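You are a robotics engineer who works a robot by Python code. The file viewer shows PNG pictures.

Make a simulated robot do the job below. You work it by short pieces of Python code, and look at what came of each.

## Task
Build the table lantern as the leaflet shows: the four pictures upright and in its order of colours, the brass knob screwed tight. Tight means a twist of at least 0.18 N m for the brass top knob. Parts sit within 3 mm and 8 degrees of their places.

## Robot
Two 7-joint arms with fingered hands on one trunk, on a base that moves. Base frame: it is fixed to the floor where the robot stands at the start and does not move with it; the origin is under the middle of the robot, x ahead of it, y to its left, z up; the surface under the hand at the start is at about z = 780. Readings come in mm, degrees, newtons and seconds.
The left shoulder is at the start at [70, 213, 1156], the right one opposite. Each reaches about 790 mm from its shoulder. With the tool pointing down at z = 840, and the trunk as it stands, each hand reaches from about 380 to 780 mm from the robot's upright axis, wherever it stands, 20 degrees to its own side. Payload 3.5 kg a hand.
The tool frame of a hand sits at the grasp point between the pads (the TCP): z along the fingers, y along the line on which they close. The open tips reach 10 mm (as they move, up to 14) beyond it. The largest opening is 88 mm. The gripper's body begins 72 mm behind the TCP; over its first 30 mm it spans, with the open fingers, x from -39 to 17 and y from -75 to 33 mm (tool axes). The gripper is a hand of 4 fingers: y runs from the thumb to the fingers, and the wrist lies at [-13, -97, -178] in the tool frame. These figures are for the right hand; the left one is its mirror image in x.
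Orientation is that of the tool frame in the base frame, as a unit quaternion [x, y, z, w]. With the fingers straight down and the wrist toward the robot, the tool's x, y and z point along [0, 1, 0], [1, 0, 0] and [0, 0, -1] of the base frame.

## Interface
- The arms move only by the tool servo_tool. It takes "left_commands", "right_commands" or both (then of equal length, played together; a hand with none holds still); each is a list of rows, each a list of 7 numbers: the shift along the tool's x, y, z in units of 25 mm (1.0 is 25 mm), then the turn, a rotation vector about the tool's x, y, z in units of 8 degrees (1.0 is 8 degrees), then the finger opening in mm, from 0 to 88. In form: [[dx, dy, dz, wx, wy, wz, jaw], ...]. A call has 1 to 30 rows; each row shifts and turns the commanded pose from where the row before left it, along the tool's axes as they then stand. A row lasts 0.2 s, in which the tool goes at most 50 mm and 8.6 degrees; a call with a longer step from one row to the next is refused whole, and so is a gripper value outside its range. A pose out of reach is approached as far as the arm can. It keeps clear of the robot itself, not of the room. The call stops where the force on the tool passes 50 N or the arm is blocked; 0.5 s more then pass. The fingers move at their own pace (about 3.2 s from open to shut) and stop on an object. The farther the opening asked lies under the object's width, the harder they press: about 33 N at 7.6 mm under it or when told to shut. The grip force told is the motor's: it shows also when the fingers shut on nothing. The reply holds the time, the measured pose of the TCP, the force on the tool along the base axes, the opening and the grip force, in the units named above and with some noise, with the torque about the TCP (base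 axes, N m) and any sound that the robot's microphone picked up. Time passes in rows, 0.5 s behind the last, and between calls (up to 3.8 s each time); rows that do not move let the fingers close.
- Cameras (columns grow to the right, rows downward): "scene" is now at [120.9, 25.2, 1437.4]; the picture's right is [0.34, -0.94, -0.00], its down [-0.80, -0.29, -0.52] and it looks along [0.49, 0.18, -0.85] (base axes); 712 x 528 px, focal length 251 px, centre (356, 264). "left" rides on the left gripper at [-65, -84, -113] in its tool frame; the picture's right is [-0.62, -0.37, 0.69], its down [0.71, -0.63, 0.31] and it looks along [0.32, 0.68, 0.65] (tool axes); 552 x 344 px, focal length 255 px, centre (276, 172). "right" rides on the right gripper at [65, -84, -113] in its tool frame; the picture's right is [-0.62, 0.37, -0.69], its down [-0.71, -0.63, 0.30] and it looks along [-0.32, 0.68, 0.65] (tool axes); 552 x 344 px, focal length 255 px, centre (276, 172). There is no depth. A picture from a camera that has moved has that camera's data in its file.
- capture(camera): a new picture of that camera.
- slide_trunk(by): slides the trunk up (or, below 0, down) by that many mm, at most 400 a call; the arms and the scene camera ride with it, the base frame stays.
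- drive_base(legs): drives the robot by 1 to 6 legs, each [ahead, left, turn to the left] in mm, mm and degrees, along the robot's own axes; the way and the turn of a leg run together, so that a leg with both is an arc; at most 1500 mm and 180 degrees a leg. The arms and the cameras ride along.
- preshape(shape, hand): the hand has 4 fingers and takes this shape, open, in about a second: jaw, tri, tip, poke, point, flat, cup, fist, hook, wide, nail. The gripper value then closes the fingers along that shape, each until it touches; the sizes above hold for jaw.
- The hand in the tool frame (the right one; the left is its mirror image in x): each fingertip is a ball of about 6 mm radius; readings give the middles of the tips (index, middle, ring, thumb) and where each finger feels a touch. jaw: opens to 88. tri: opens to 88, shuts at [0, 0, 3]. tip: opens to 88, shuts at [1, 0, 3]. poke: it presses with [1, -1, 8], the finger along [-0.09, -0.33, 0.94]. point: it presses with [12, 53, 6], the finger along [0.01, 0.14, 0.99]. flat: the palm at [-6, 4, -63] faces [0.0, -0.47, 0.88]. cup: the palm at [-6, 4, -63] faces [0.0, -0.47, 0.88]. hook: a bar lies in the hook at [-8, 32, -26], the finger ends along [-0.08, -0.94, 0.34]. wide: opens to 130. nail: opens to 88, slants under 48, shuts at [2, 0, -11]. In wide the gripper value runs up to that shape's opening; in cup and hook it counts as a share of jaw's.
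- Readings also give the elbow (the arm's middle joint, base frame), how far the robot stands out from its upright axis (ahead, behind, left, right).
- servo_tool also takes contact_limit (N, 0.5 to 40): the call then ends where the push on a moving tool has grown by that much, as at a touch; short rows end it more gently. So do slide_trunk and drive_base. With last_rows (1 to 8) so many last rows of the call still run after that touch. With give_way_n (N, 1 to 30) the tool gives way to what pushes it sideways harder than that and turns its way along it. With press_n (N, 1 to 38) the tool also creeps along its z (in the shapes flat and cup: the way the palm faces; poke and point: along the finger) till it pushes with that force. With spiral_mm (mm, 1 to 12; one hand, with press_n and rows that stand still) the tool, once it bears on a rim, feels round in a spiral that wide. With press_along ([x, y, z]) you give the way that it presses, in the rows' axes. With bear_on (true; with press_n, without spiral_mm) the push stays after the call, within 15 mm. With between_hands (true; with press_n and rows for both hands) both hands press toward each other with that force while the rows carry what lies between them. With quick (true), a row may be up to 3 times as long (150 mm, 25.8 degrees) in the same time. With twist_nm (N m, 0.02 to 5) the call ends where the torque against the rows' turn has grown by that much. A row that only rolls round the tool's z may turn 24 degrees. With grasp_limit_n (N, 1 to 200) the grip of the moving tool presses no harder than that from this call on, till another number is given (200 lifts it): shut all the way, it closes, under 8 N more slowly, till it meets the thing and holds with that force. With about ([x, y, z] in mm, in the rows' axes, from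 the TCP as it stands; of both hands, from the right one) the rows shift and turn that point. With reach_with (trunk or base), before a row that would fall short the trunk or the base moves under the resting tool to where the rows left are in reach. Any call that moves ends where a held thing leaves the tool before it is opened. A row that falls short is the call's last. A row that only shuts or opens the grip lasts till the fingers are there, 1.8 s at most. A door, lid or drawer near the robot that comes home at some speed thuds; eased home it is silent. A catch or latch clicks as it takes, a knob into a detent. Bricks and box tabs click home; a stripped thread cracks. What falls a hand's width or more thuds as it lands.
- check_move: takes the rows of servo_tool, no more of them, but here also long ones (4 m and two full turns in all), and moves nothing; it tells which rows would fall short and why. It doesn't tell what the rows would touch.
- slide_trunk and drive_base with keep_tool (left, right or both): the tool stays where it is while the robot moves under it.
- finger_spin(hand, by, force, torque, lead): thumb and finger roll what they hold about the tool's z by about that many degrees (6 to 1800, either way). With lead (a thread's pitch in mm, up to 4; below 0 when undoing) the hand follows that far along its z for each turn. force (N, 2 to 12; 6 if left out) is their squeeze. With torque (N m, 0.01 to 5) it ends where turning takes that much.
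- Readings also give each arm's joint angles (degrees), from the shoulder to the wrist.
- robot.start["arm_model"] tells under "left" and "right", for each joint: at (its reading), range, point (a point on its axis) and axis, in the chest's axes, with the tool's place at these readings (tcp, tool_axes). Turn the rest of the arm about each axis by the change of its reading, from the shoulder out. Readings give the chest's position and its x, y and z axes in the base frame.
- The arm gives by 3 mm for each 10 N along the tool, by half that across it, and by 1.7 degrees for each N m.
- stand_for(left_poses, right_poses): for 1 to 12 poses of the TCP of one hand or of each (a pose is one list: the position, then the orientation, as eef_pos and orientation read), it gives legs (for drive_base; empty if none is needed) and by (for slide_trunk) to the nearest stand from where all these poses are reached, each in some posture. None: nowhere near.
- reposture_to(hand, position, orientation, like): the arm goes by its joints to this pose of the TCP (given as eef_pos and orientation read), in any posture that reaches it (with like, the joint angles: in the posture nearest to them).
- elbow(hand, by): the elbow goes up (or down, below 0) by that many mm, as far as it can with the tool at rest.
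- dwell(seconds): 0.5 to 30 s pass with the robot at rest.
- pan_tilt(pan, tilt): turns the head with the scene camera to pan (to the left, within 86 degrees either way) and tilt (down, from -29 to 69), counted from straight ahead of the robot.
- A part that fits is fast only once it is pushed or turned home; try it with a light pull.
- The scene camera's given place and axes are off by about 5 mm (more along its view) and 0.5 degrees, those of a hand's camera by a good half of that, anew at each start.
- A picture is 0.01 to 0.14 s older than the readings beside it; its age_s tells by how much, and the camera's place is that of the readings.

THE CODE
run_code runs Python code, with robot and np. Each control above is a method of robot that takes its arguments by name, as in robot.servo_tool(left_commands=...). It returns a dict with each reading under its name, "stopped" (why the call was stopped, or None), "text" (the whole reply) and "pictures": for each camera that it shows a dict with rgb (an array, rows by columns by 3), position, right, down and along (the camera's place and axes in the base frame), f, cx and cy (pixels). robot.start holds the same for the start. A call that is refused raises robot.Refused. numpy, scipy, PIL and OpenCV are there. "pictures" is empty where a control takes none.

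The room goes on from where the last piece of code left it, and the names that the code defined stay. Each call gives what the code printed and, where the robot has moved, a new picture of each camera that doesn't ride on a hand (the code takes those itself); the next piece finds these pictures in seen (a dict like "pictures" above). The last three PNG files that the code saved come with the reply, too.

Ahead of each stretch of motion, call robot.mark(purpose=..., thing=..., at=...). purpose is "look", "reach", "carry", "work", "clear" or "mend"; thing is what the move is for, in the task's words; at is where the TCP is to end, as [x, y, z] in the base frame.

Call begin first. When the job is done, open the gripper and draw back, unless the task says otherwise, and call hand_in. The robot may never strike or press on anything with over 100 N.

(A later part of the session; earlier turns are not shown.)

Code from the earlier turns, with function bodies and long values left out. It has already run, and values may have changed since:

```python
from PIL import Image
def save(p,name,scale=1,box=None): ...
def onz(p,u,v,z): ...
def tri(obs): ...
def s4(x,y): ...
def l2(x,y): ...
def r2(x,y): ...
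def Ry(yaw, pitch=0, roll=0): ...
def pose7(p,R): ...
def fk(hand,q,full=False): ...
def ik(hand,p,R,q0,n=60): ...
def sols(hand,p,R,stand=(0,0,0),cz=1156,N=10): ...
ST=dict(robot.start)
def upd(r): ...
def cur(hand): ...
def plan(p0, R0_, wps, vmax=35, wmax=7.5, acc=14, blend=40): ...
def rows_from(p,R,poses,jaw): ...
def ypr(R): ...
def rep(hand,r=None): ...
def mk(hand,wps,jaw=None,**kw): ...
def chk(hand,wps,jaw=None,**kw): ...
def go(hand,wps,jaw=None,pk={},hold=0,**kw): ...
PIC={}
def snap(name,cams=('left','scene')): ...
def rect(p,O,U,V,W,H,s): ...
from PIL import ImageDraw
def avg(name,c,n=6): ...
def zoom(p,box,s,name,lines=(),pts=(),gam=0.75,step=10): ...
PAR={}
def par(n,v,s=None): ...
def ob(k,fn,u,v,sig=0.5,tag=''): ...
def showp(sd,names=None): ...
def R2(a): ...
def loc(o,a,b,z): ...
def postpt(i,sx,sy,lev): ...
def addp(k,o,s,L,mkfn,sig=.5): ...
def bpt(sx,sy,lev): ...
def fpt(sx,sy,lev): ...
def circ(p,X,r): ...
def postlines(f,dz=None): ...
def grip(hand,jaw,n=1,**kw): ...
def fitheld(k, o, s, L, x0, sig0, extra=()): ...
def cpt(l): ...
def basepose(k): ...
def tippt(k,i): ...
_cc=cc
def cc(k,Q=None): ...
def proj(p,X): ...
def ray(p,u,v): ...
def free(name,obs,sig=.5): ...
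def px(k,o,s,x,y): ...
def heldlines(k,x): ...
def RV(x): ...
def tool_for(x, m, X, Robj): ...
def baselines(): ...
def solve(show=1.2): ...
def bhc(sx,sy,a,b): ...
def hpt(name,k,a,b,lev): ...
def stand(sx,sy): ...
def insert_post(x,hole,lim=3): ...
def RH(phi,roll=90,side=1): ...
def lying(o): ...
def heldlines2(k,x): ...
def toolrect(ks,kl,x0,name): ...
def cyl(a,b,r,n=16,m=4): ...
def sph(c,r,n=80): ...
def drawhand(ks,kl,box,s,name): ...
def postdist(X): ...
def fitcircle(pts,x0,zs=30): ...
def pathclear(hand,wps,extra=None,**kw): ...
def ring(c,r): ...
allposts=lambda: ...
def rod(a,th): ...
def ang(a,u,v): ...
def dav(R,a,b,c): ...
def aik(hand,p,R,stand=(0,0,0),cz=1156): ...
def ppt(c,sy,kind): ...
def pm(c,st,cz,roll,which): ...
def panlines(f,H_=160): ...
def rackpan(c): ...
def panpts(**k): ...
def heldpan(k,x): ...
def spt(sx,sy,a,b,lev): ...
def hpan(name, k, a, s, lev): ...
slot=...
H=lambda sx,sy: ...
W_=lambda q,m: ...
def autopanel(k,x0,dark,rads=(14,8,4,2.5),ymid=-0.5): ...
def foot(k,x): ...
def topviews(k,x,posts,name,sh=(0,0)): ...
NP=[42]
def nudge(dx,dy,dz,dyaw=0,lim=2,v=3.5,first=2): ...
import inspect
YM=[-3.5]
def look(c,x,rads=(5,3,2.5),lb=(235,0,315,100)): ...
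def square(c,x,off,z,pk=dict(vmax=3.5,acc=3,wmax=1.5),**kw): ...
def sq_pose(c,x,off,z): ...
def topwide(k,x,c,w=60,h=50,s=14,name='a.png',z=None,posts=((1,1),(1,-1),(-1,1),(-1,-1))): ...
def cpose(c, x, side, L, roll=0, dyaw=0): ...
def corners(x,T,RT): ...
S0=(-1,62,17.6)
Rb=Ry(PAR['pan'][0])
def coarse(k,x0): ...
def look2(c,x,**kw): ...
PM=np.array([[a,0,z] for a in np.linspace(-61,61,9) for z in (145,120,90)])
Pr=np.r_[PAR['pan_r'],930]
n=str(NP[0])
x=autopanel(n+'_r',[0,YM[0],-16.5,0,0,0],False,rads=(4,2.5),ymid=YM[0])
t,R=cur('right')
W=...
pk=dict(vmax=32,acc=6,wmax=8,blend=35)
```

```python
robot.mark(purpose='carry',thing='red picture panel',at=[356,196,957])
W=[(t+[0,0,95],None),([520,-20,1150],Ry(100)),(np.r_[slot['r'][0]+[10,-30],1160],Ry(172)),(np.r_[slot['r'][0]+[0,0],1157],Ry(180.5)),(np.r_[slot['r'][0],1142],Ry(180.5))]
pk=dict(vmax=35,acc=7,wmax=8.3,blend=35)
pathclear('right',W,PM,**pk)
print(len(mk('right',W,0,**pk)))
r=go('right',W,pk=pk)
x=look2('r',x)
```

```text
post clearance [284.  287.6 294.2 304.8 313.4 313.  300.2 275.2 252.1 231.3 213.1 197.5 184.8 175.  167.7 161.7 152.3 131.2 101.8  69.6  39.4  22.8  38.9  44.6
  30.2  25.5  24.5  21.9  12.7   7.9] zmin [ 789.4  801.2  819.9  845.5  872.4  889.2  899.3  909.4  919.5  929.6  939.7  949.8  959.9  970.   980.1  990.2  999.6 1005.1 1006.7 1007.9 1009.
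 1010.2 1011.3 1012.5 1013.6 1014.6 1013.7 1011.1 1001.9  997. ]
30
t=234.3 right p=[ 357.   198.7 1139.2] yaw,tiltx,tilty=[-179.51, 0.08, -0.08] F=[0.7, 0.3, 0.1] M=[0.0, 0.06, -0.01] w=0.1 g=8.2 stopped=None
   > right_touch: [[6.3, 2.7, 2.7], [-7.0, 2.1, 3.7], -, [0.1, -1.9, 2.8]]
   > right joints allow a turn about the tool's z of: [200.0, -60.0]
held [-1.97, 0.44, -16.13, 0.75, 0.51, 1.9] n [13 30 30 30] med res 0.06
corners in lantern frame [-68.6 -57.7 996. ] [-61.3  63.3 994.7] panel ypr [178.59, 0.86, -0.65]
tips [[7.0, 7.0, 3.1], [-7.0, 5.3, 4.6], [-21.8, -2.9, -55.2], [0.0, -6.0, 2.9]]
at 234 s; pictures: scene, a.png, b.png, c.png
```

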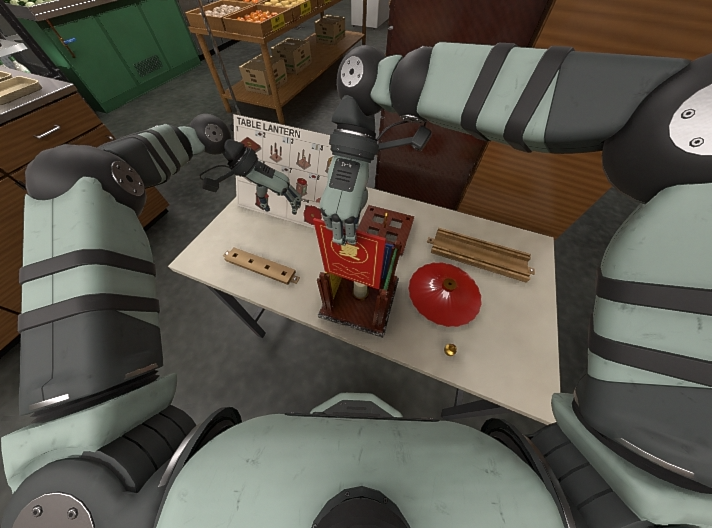

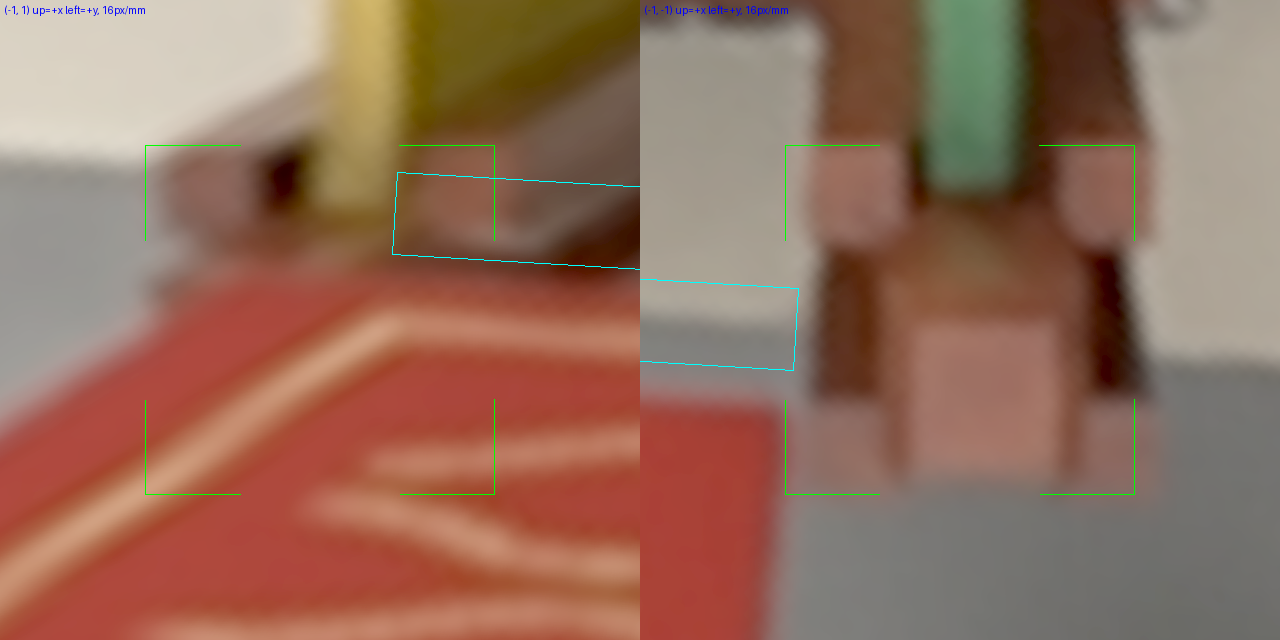

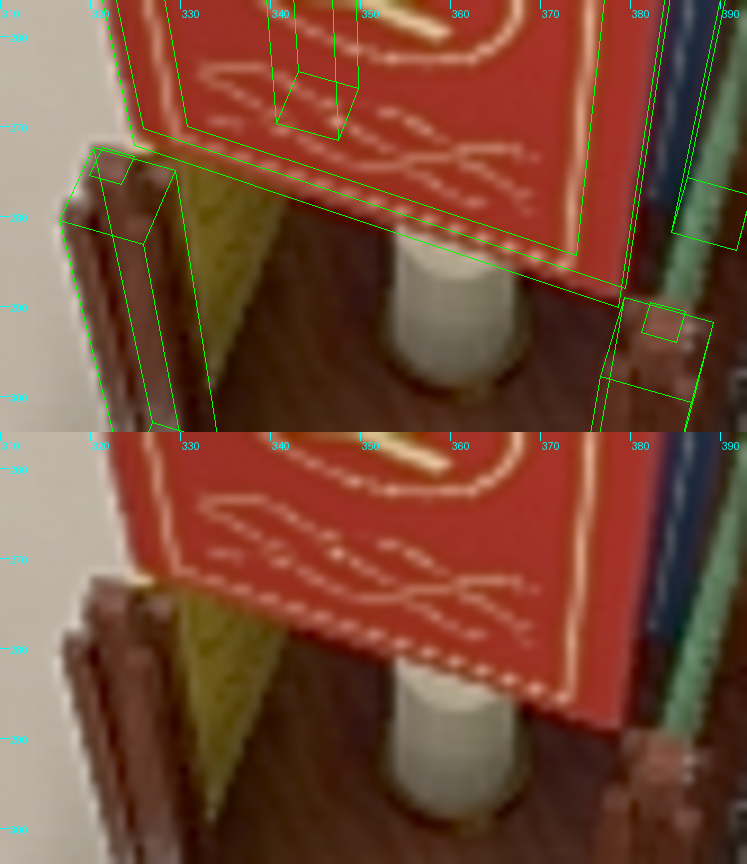

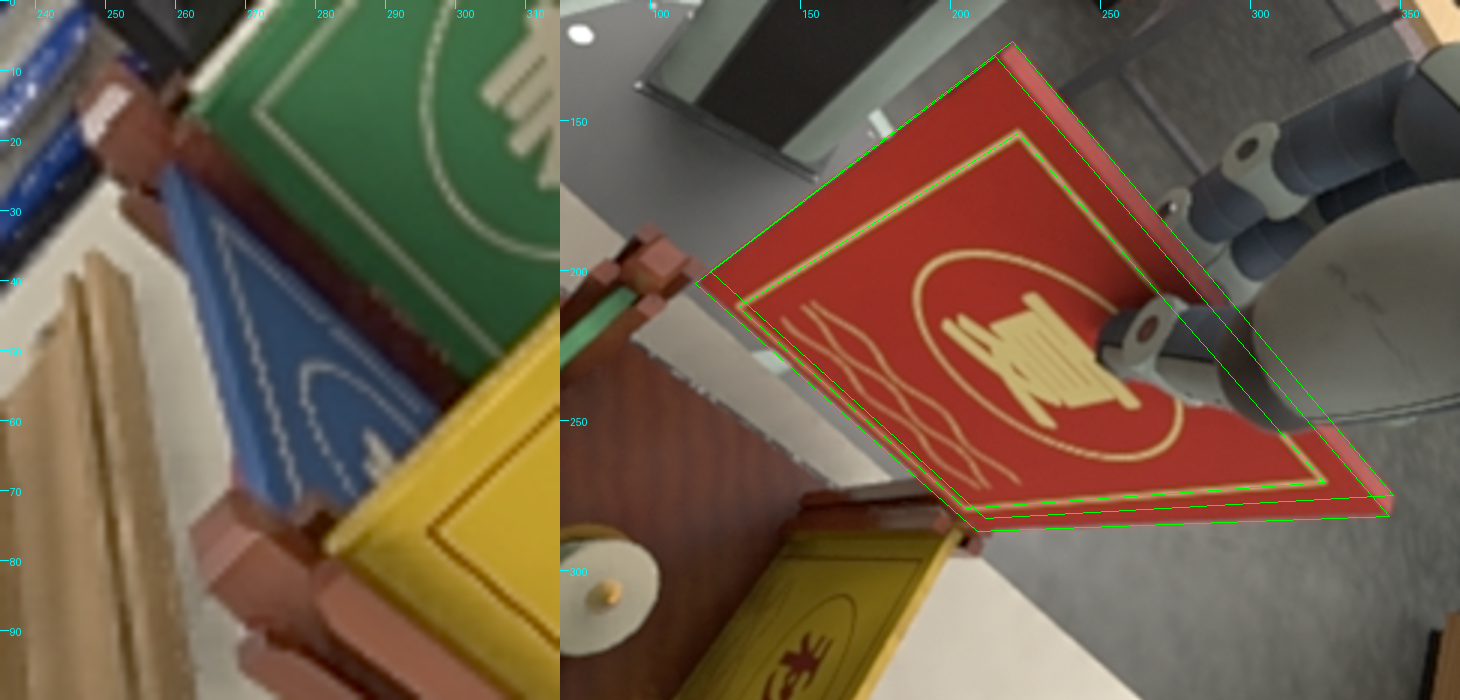

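```python
slot['r']=(slot['r'][0],182.01)
W=[cpose('r',x,1,[-68,-62.0,993],0),cpose('r',x,1,[-68,-62.0,979],0)]
pk=dict(vmax=4.5,acc=3,wmax=2.0,blend=2)
r=go('right',W,pk=pk)
x=look2('r',x)
```

```text
t=235.8 right p=[ 357.5  192.  1123.5] yaw,tiltx,tilty=[-176.11, -0.66, 0.46] F=[0.1, -1.3, -0.6] M=[0.01, 0.02, 0.03] w=0.1 g=7.7 stopped=None
   > right_touch: [[6.9, 3.0, 3.4], [-6.6, 1.6, 3.7], -, [0.2, -2.2, 2.6]]
   > right joints allow a turn about the tool's z of: [210.0, -60.0]
held [-1.97, 0.41, -16.22, 0.8, 0.57, 1.89] n [13 30 30 30] med res 0.07
corners in lantern frame [-66.4 -63.1 979.8] [-66.4  58.2 979.6] panel ypr [-177.99, 0.21, -0.08]
tips [[7.0, 7.0, 3.1], [-7.0, 5.3, 4.6], [-21.8, -2.9, -55.2], [0.0, -6.0, 2.9]]
at 236 s; pictures: scene, a.png, b.png, c.png
```

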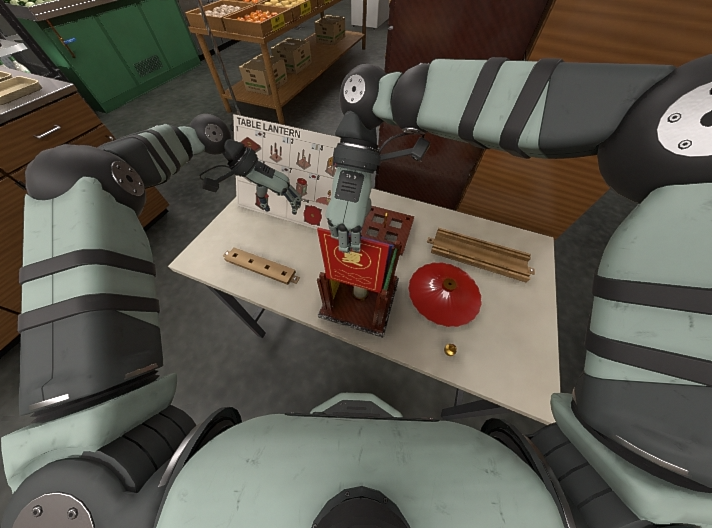

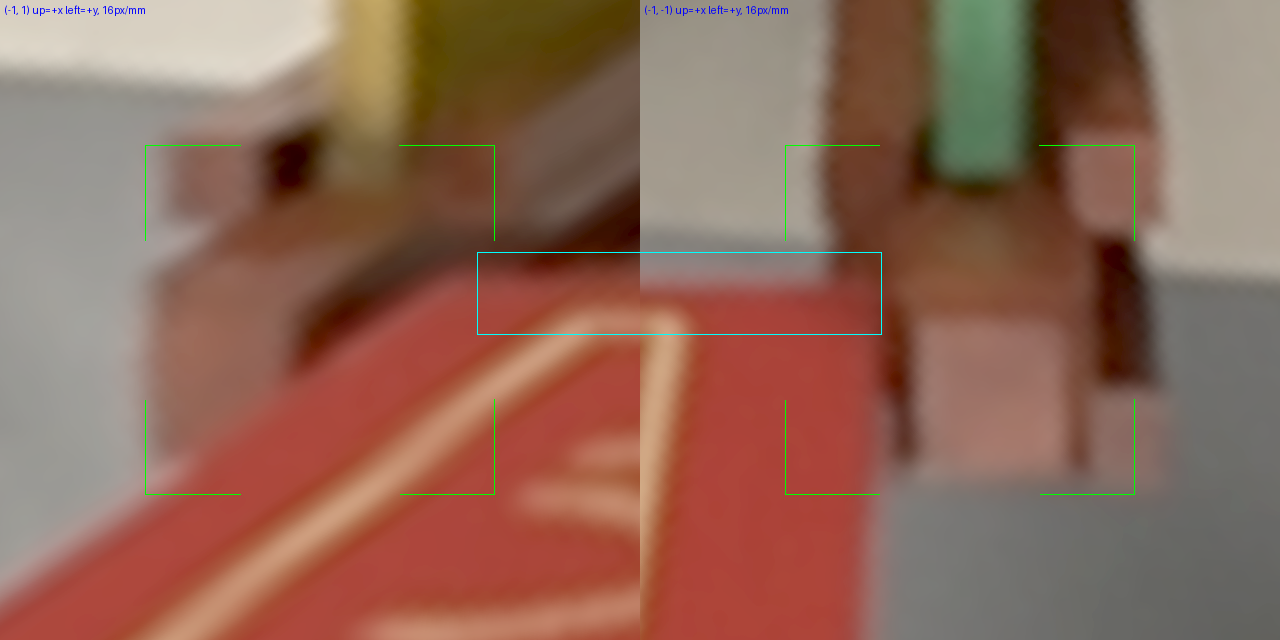

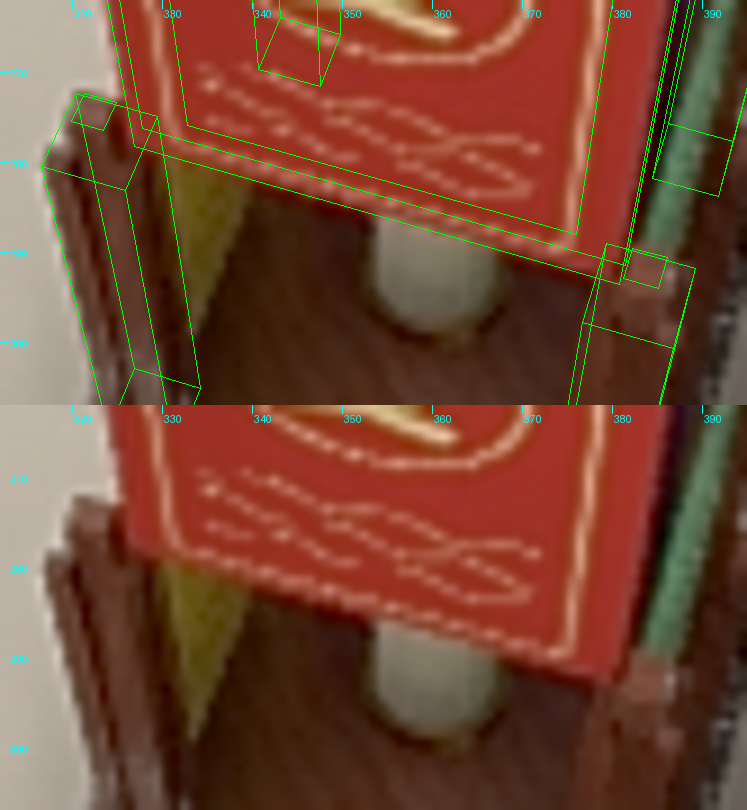

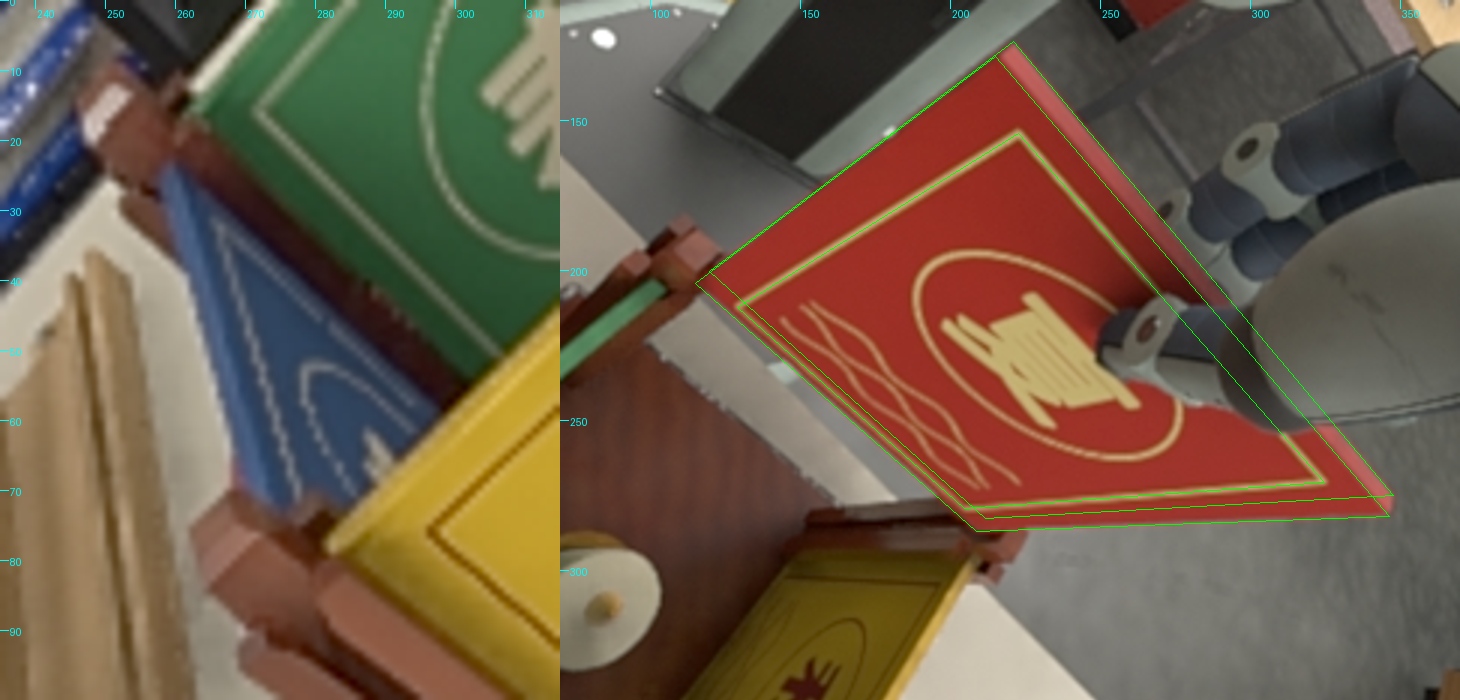

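```python
t,R=cur('right')
r=go('right',[(t+[-0.8,0.8,-2],None),(t+[-0.8,0.8,-8],None)],pk=dict(vmax=4,acc=3,blend=1))
x=look2('r',x)
```

```text
t=236.9 right p=[ 355.9  194.2 1114.5] yaw,tiltx,tilty=[-176.11, -0.66, 0.46] F=[0.1, 0.2, -0.1] M=[-0.02, 0.01, 0.03] w=0.1 g=8.2 stopped=None
   > right_touch: [[7.1, 3.5, 3.1], [-7.3, 2.6, 3.3], -, [-0.3, -2.1, 4.0]]
   > right joints allow a turn about the tool's z of: [210.0, -50.0]
held [-1.99, 0.41, -16.17, 0.73, 0.62, 1.91] n [13 30 30 30] med res 0.02
corners in lantern frame [-68.1 -60.9 970.8] [-68.1  60.4 970.6] panel ypr [-178.02, 0.12, -0.1]
tips [[7.0, 7.0, 3.1], [-7.0, 5.3, 4.6], [-21.8, -2.9, -55.2], [0.0, -6.0, 2.9]]
at 237 s; pictures: scene, a.png, b.png, c.png
```

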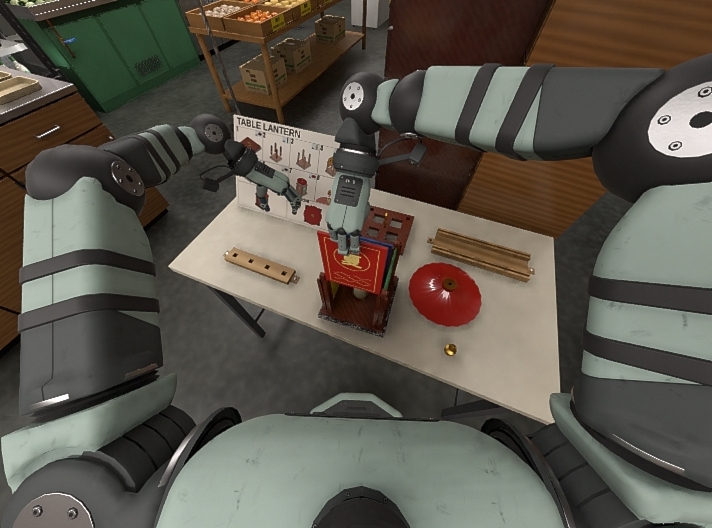

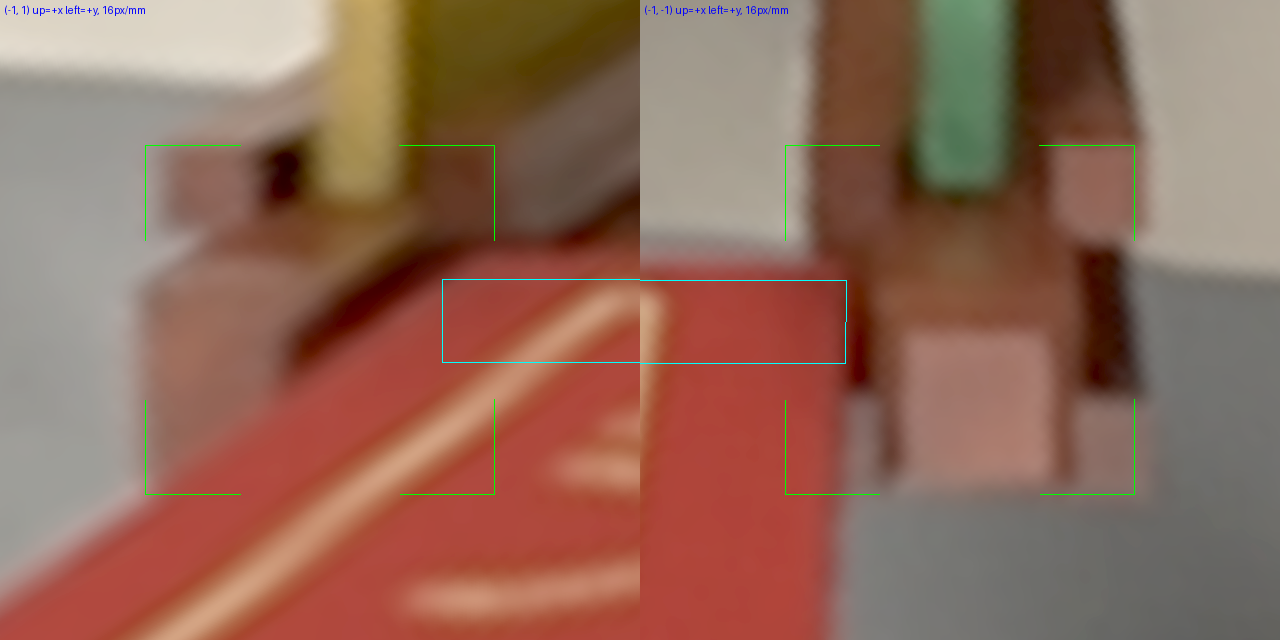

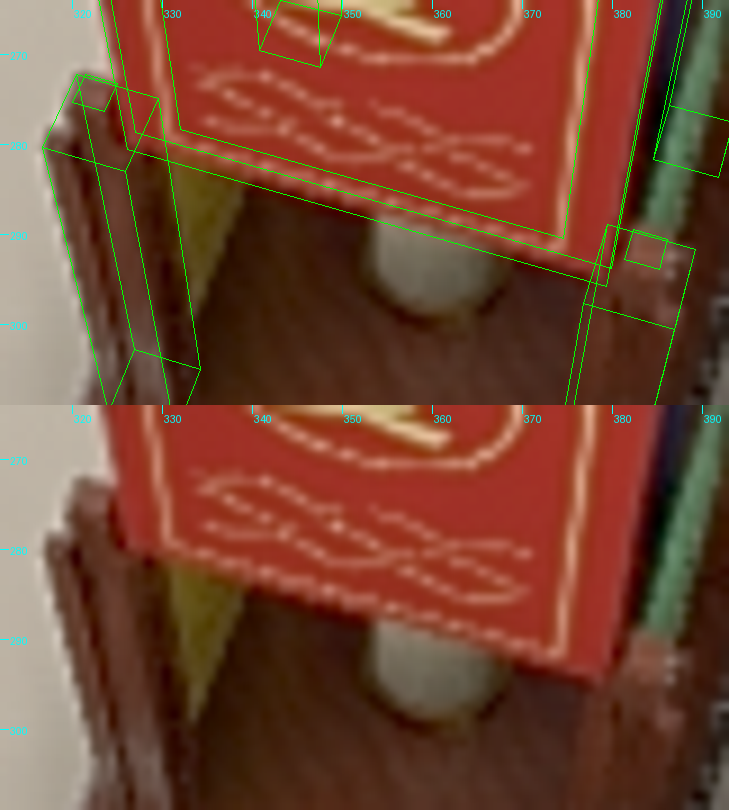

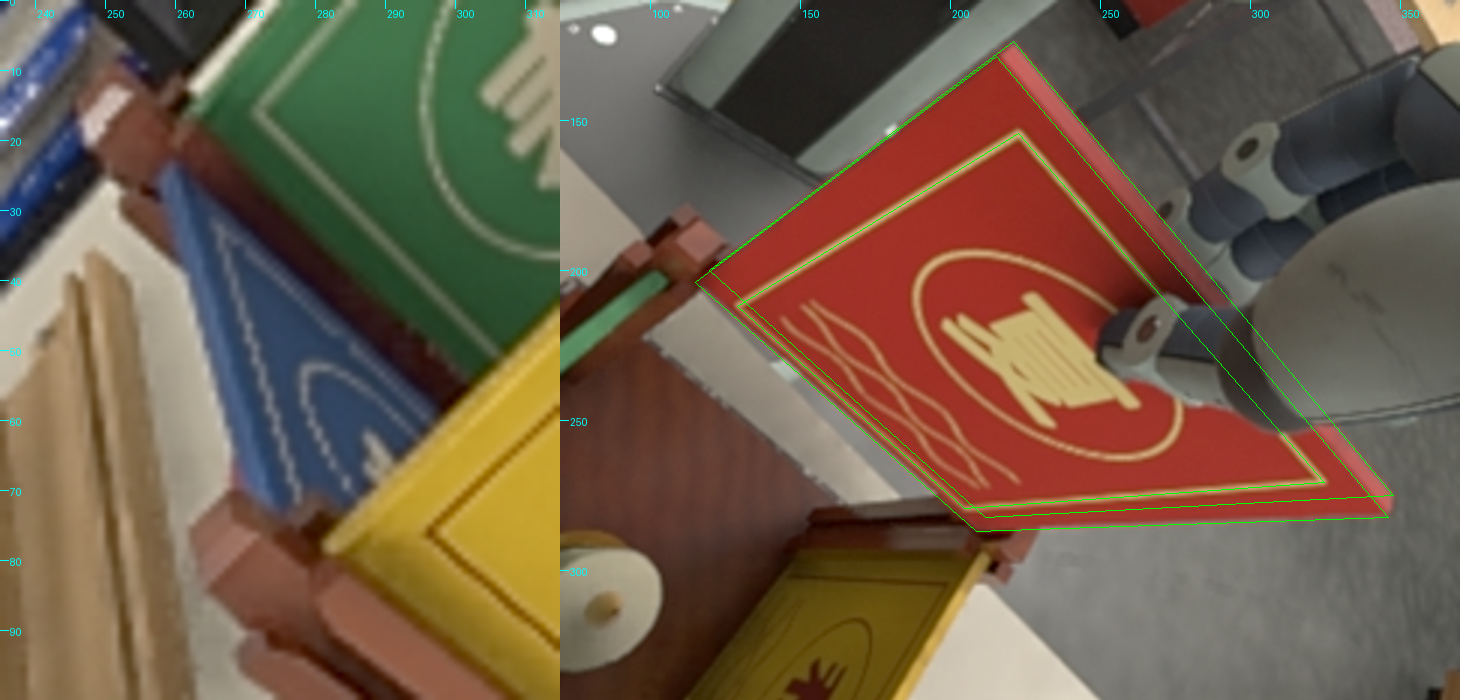

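```python
t,R=cur('right')
W=[(t+[0,0,-145],None)]
rows=mk('right',W,0,vmax=10,acc=4);tx=robot.check_move(right_commands=rows)['text'];print(tx)
pathclear('right',[(t+[0,0,-158],None)],vmax=30)
if 'every row is in reach' in tx:
    r=go('right',W,pk=dict(vmax=10,acc=4))
    t,R=cur('right')
    r=go('right',[(t+[0,0,-16],None)],pk=dict(vmax=4,acc=4),contact_limit=2)
    x=look2('r',x)
```

```text
every row is in reach
right fingertips at the last pose, as now bent (base frame): [[349.0, 186.0, 967.0], [349.0, 200.0, 966.0], [358.0, 215.0, 1025.0], [362.0, 194.0, 967.0]]
post clearance [130.5 112.7  91.8  73.6  60.8  46.   37.7  34. ] zmin [1105.8 1085.7 1060.4 1035.1 1009.7  984.4  964.3  956.1]
t=240.6 right p=[356.1 191.9 969.3] yaw,tiltx,tilty=[-176.11, -0.66, 0.46] F=[-0.5, 0.9, 0.3] M=[0.0, 0.0, 0.04] w=0.1 g=8.6 stopped=None
   > right_touch: [[8.4, 3.7, 2.9], [-7.4, 2.5, 2.7], -, [0.3, -2.4, 3.2]]
   > right joints allow a turn about the tool's z of: [170.0, -20.0]
t=242.2 right p=[355.2 193.6 956.1] yaw,tiltx,tilty=[-176.11, -0.66, 0.46] F=[-0.5, 0.1, -0.1] M=[-0.03, 0.0, 0.0] w=0.1 g=8.0 stopped=stopped in row 5 (right hand): the force on the tool changed by as much as was asked; the commanded pose now lies on the row's line, as far along as the tool got
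   > right_touch: [[6.7, 2.2, 3.0], [-7.4, 2.5, 2.8], -, [0.7, -3.0, 3.8]]
   > right joints allow a turn about the tool's z of: [160.0, -20.0]
   > stopped in row 5 (right hand): the force on the tool changed by as much as was asked; the commanded pose now lies on the row's line, as far along as the tool got
held [-1.69, 0.48, -16.31, 0.53, 0.37, 2.38] n [13 30 13 30] med res 0.08
corners in lantern frame [-70.  -61.1 812.3] [-69.   60.2 812.6] panel ypr [-178.47, -0.1, 0.14]
tips [[7.4, 7.0, 2.7], [-7.8, 6.2, 2.7], [-21.8, -2.9, -55.2], [1.2, -6.4, 3.6]]
at 242 s; pictures: scene, a.png, b.png, c.png
```

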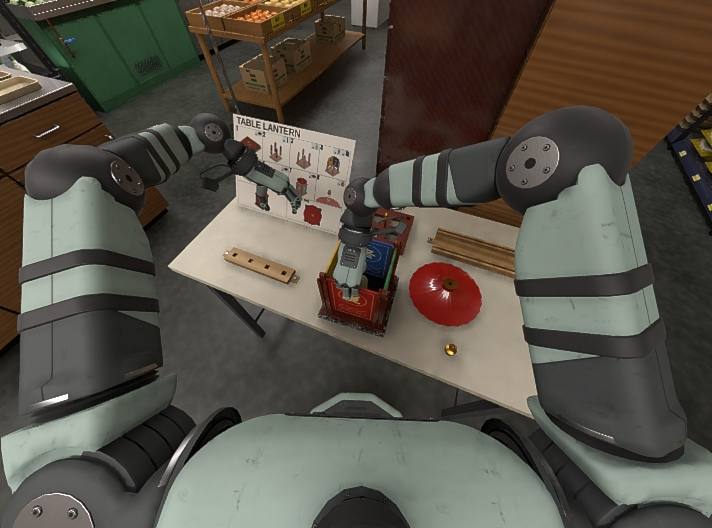

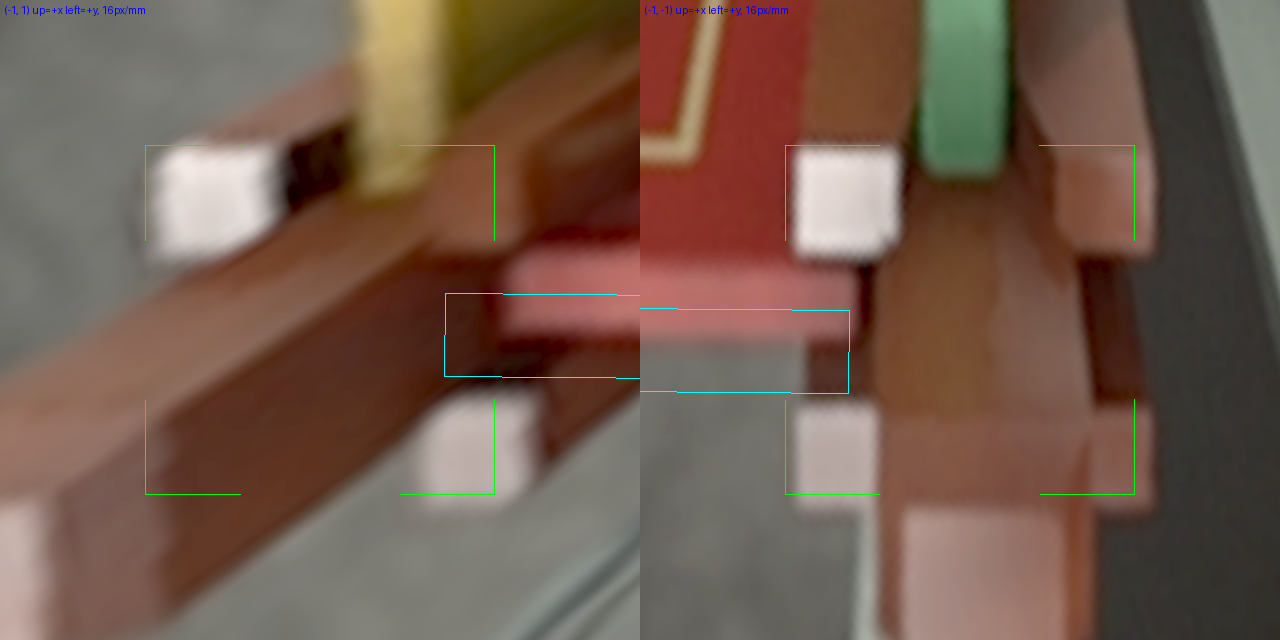

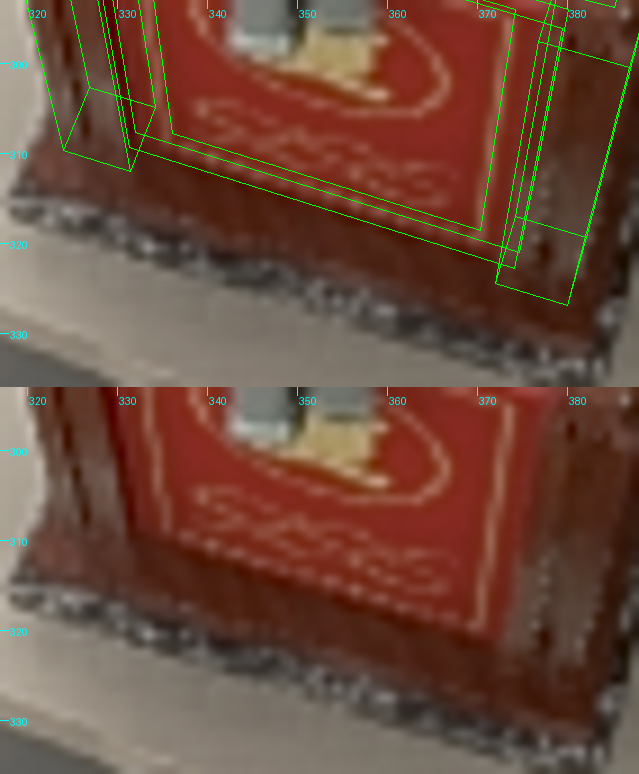

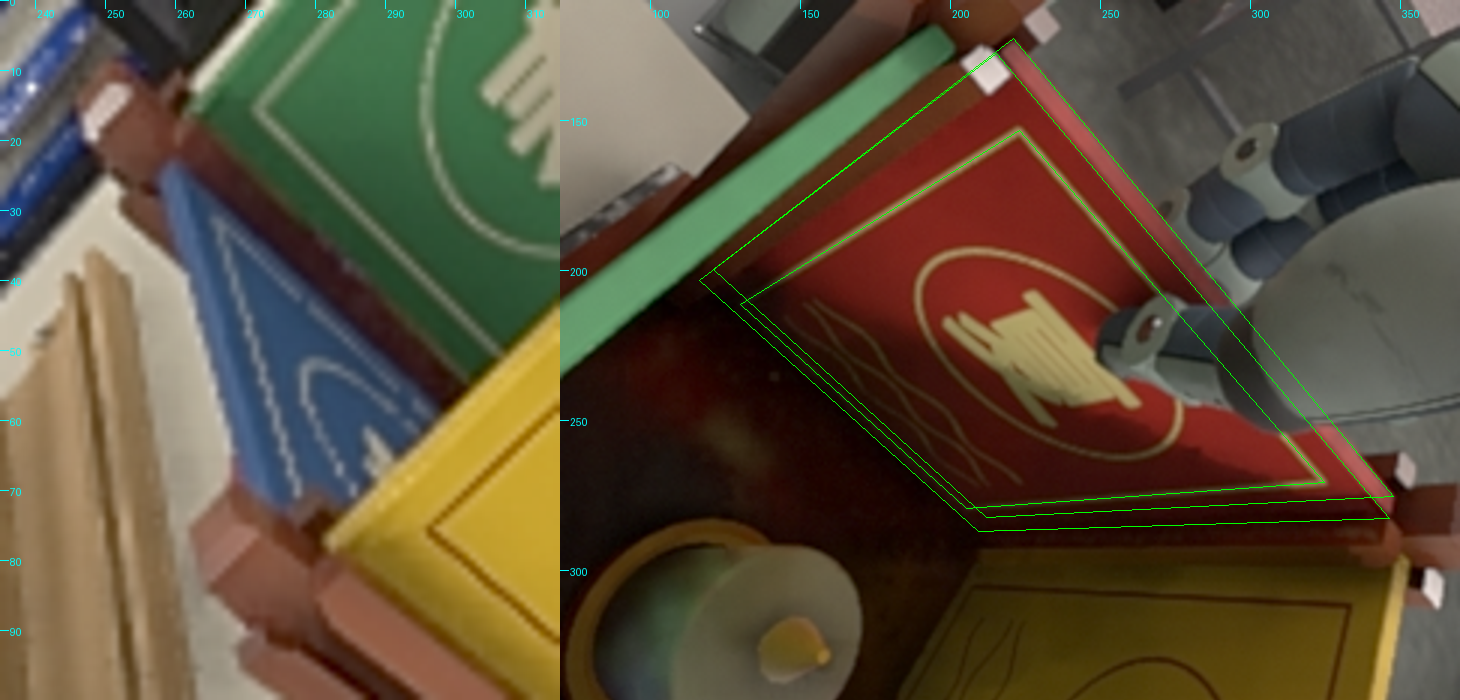

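```python
print({k:np.round(v,2).tolist() for k,v in PAR.items() if not k[0].isdigit() and len(k)<12 and not k.startswith('d')})
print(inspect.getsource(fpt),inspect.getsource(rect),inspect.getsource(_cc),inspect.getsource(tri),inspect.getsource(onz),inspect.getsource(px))
FC=np.array([704.8,205.0,794])
ks=[]
for k in PIC:
    if k[-1] in 'rl':
        try: p=cc(k)
        except Exception as e: continue
        X=FC+np.array([[0,0,0],[0,0,70],[50,50,0],[-50,50,0],[50,-50,0],[-50,-50,0]])
        if (((X-p['position'])@p['along'])>0).all():
            uv=proj(p,X)
            if (uv>0).all() and (uv[:,0]<552).all() and (uv[:,1]<344).all(): ks.append((k,np.round(p['position']).tolist()))
print(ks)
```

```text
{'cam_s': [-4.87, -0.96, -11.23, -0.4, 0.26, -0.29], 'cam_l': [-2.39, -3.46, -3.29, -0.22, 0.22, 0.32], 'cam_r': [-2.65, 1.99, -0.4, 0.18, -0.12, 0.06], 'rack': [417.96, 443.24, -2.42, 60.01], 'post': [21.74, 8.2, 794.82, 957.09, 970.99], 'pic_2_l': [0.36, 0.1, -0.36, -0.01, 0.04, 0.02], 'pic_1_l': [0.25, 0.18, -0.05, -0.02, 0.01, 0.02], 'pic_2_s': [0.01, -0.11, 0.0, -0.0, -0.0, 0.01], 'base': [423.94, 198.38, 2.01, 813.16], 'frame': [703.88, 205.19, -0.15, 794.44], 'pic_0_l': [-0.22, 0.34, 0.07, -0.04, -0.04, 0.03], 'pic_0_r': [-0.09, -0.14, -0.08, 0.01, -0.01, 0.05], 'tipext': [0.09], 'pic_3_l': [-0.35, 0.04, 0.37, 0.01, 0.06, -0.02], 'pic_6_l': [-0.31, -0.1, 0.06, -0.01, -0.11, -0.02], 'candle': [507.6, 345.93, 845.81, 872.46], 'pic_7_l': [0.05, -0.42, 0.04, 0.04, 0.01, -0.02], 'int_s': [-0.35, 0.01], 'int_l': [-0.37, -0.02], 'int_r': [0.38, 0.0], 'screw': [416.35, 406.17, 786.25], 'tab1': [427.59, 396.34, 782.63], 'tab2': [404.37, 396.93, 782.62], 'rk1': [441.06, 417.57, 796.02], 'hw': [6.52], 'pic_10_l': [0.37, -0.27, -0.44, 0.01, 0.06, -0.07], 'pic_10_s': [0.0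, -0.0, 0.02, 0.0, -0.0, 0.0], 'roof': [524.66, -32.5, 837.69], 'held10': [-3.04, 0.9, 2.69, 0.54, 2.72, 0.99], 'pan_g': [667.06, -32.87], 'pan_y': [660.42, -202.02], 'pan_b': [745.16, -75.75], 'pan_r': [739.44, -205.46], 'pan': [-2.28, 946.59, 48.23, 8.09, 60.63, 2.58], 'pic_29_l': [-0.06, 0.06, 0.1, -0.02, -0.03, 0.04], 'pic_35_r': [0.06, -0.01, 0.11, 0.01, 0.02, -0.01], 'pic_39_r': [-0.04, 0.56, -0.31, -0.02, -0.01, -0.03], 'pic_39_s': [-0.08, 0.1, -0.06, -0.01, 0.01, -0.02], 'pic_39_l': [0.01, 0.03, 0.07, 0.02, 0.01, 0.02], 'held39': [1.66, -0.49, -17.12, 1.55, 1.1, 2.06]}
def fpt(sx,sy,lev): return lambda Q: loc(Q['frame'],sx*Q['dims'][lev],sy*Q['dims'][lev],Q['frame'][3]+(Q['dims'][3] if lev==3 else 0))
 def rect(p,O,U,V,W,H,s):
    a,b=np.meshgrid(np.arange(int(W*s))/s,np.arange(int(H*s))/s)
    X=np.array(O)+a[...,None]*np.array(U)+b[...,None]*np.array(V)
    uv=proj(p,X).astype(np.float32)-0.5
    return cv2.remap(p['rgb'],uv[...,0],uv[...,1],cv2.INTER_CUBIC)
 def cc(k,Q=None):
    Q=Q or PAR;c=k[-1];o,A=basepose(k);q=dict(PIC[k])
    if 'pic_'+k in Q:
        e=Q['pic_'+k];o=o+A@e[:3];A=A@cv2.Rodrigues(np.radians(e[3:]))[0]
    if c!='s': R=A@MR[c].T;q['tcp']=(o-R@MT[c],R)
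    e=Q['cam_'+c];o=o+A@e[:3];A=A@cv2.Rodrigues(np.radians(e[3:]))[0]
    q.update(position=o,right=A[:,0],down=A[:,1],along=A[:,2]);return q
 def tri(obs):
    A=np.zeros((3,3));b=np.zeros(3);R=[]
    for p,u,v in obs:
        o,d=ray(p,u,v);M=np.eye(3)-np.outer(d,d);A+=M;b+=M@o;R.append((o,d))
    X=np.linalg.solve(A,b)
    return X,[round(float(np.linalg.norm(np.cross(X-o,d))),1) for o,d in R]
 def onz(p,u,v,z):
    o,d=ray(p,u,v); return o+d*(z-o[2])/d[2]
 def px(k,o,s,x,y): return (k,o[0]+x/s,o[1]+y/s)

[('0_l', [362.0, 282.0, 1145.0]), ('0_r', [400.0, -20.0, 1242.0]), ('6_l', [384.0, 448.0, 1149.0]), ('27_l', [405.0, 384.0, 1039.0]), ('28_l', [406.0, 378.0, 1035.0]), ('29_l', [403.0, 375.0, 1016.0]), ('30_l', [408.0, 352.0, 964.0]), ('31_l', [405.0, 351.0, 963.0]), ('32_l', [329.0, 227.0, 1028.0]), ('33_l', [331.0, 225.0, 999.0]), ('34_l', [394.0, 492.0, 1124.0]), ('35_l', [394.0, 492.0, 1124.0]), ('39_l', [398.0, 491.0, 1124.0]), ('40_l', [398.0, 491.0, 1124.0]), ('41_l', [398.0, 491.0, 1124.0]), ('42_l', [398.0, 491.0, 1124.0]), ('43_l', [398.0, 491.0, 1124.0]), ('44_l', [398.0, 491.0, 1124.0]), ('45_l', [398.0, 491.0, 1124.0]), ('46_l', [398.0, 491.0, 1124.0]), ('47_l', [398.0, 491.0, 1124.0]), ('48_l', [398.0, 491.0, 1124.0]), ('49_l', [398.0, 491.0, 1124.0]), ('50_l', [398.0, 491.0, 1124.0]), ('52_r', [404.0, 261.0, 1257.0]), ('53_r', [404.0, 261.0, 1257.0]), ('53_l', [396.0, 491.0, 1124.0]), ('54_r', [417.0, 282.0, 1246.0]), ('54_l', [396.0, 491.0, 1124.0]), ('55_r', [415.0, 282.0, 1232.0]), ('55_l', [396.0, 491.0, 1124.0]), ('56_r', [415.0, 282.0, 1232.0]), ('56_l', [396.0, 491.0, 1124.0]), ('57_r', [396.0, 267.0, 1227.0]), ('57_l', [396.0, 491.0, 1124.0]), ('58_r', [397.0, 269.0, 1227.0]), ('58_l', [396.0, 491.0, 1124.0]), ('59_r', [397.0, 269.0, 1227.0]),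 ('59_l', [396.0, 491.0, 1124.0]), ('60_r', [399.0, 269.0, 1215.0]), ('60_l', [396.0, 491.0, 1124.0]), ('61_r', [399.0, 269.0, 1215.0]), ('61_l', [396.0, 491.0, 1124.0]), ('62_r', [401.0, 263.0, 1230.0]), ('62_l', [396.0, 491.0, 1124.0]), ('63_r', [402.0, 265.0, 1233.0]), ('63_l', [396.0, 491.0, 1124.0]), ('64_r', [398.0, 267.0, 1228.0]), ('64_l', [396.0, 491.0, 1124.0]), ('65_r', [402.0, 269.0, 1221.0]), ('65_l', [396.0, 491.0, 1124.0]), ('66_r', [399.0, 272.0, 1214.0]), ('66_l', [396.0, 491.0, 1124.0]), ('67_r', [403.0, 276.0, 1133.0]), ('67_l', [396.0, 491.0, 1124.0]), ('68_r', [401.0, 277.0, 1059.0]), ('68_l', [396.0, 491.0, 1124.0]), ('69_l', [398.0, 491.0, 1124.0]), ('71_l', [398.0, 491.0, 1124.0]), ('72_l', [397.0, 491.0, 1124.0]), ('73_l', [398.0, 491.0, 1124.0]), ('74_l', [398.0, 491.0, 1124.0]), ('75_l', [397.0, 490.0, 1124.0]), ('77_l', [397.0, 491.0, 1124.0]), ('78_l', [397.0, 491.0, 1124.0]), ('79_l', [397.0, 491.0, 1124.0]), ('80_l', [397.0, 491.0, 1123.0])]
at 242 s; pictures: none, as the robot has not moved
```

```python
print(PAR['dims'])
def frview(k,z=794.4,w=200,s=3.2):
    O=np.array([703.9+w/2,205.2+w/2,z])
    im=Image.fromarray((255*(rect(cc(k),O,[0,-1,0],[-1,0,0],w,w,s)/255.)**.7).astype(np.uint8));d=ImageDraw.Draw(im)
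    for v in range(-100,101,10):
        u=(w/2-v)*s;d.line([(u,0),(u,6)],fill=(0,255,255));d.text((u-6,7),str(v),fill=(0,0,255));d.line([(0,u),(6,u)],fill=(0,255,255));d.text((7,u-5),str(v),fill=(0,0,255))
    d.text((40,30),k,fill=(0,0,255));return np.array(im)
Image.fromarray(np.vstack([np.hstack([frview('71_r'),frview('73_r')]),np.hstack([frview('75_l'),frview('69_r')])])).save('a.png')
Image.fromarray(np.hstack([np.array(zoom(cc(k),(190,250,320,344),6,None)) for k in ('71_r','73_r')])).save('b.png')
Image.fromarray(np.hstack([np.array(zoom(cc('74_r'),(280,280,410,344),6,None)),np.array(zoom(cc('68_r'),(190,100,300,164),6,None))])).save('c.png')
```

```text
[68.  87.4 87.1 69.8]
at 242 s; pictures: a.png, b.png, c.png
```

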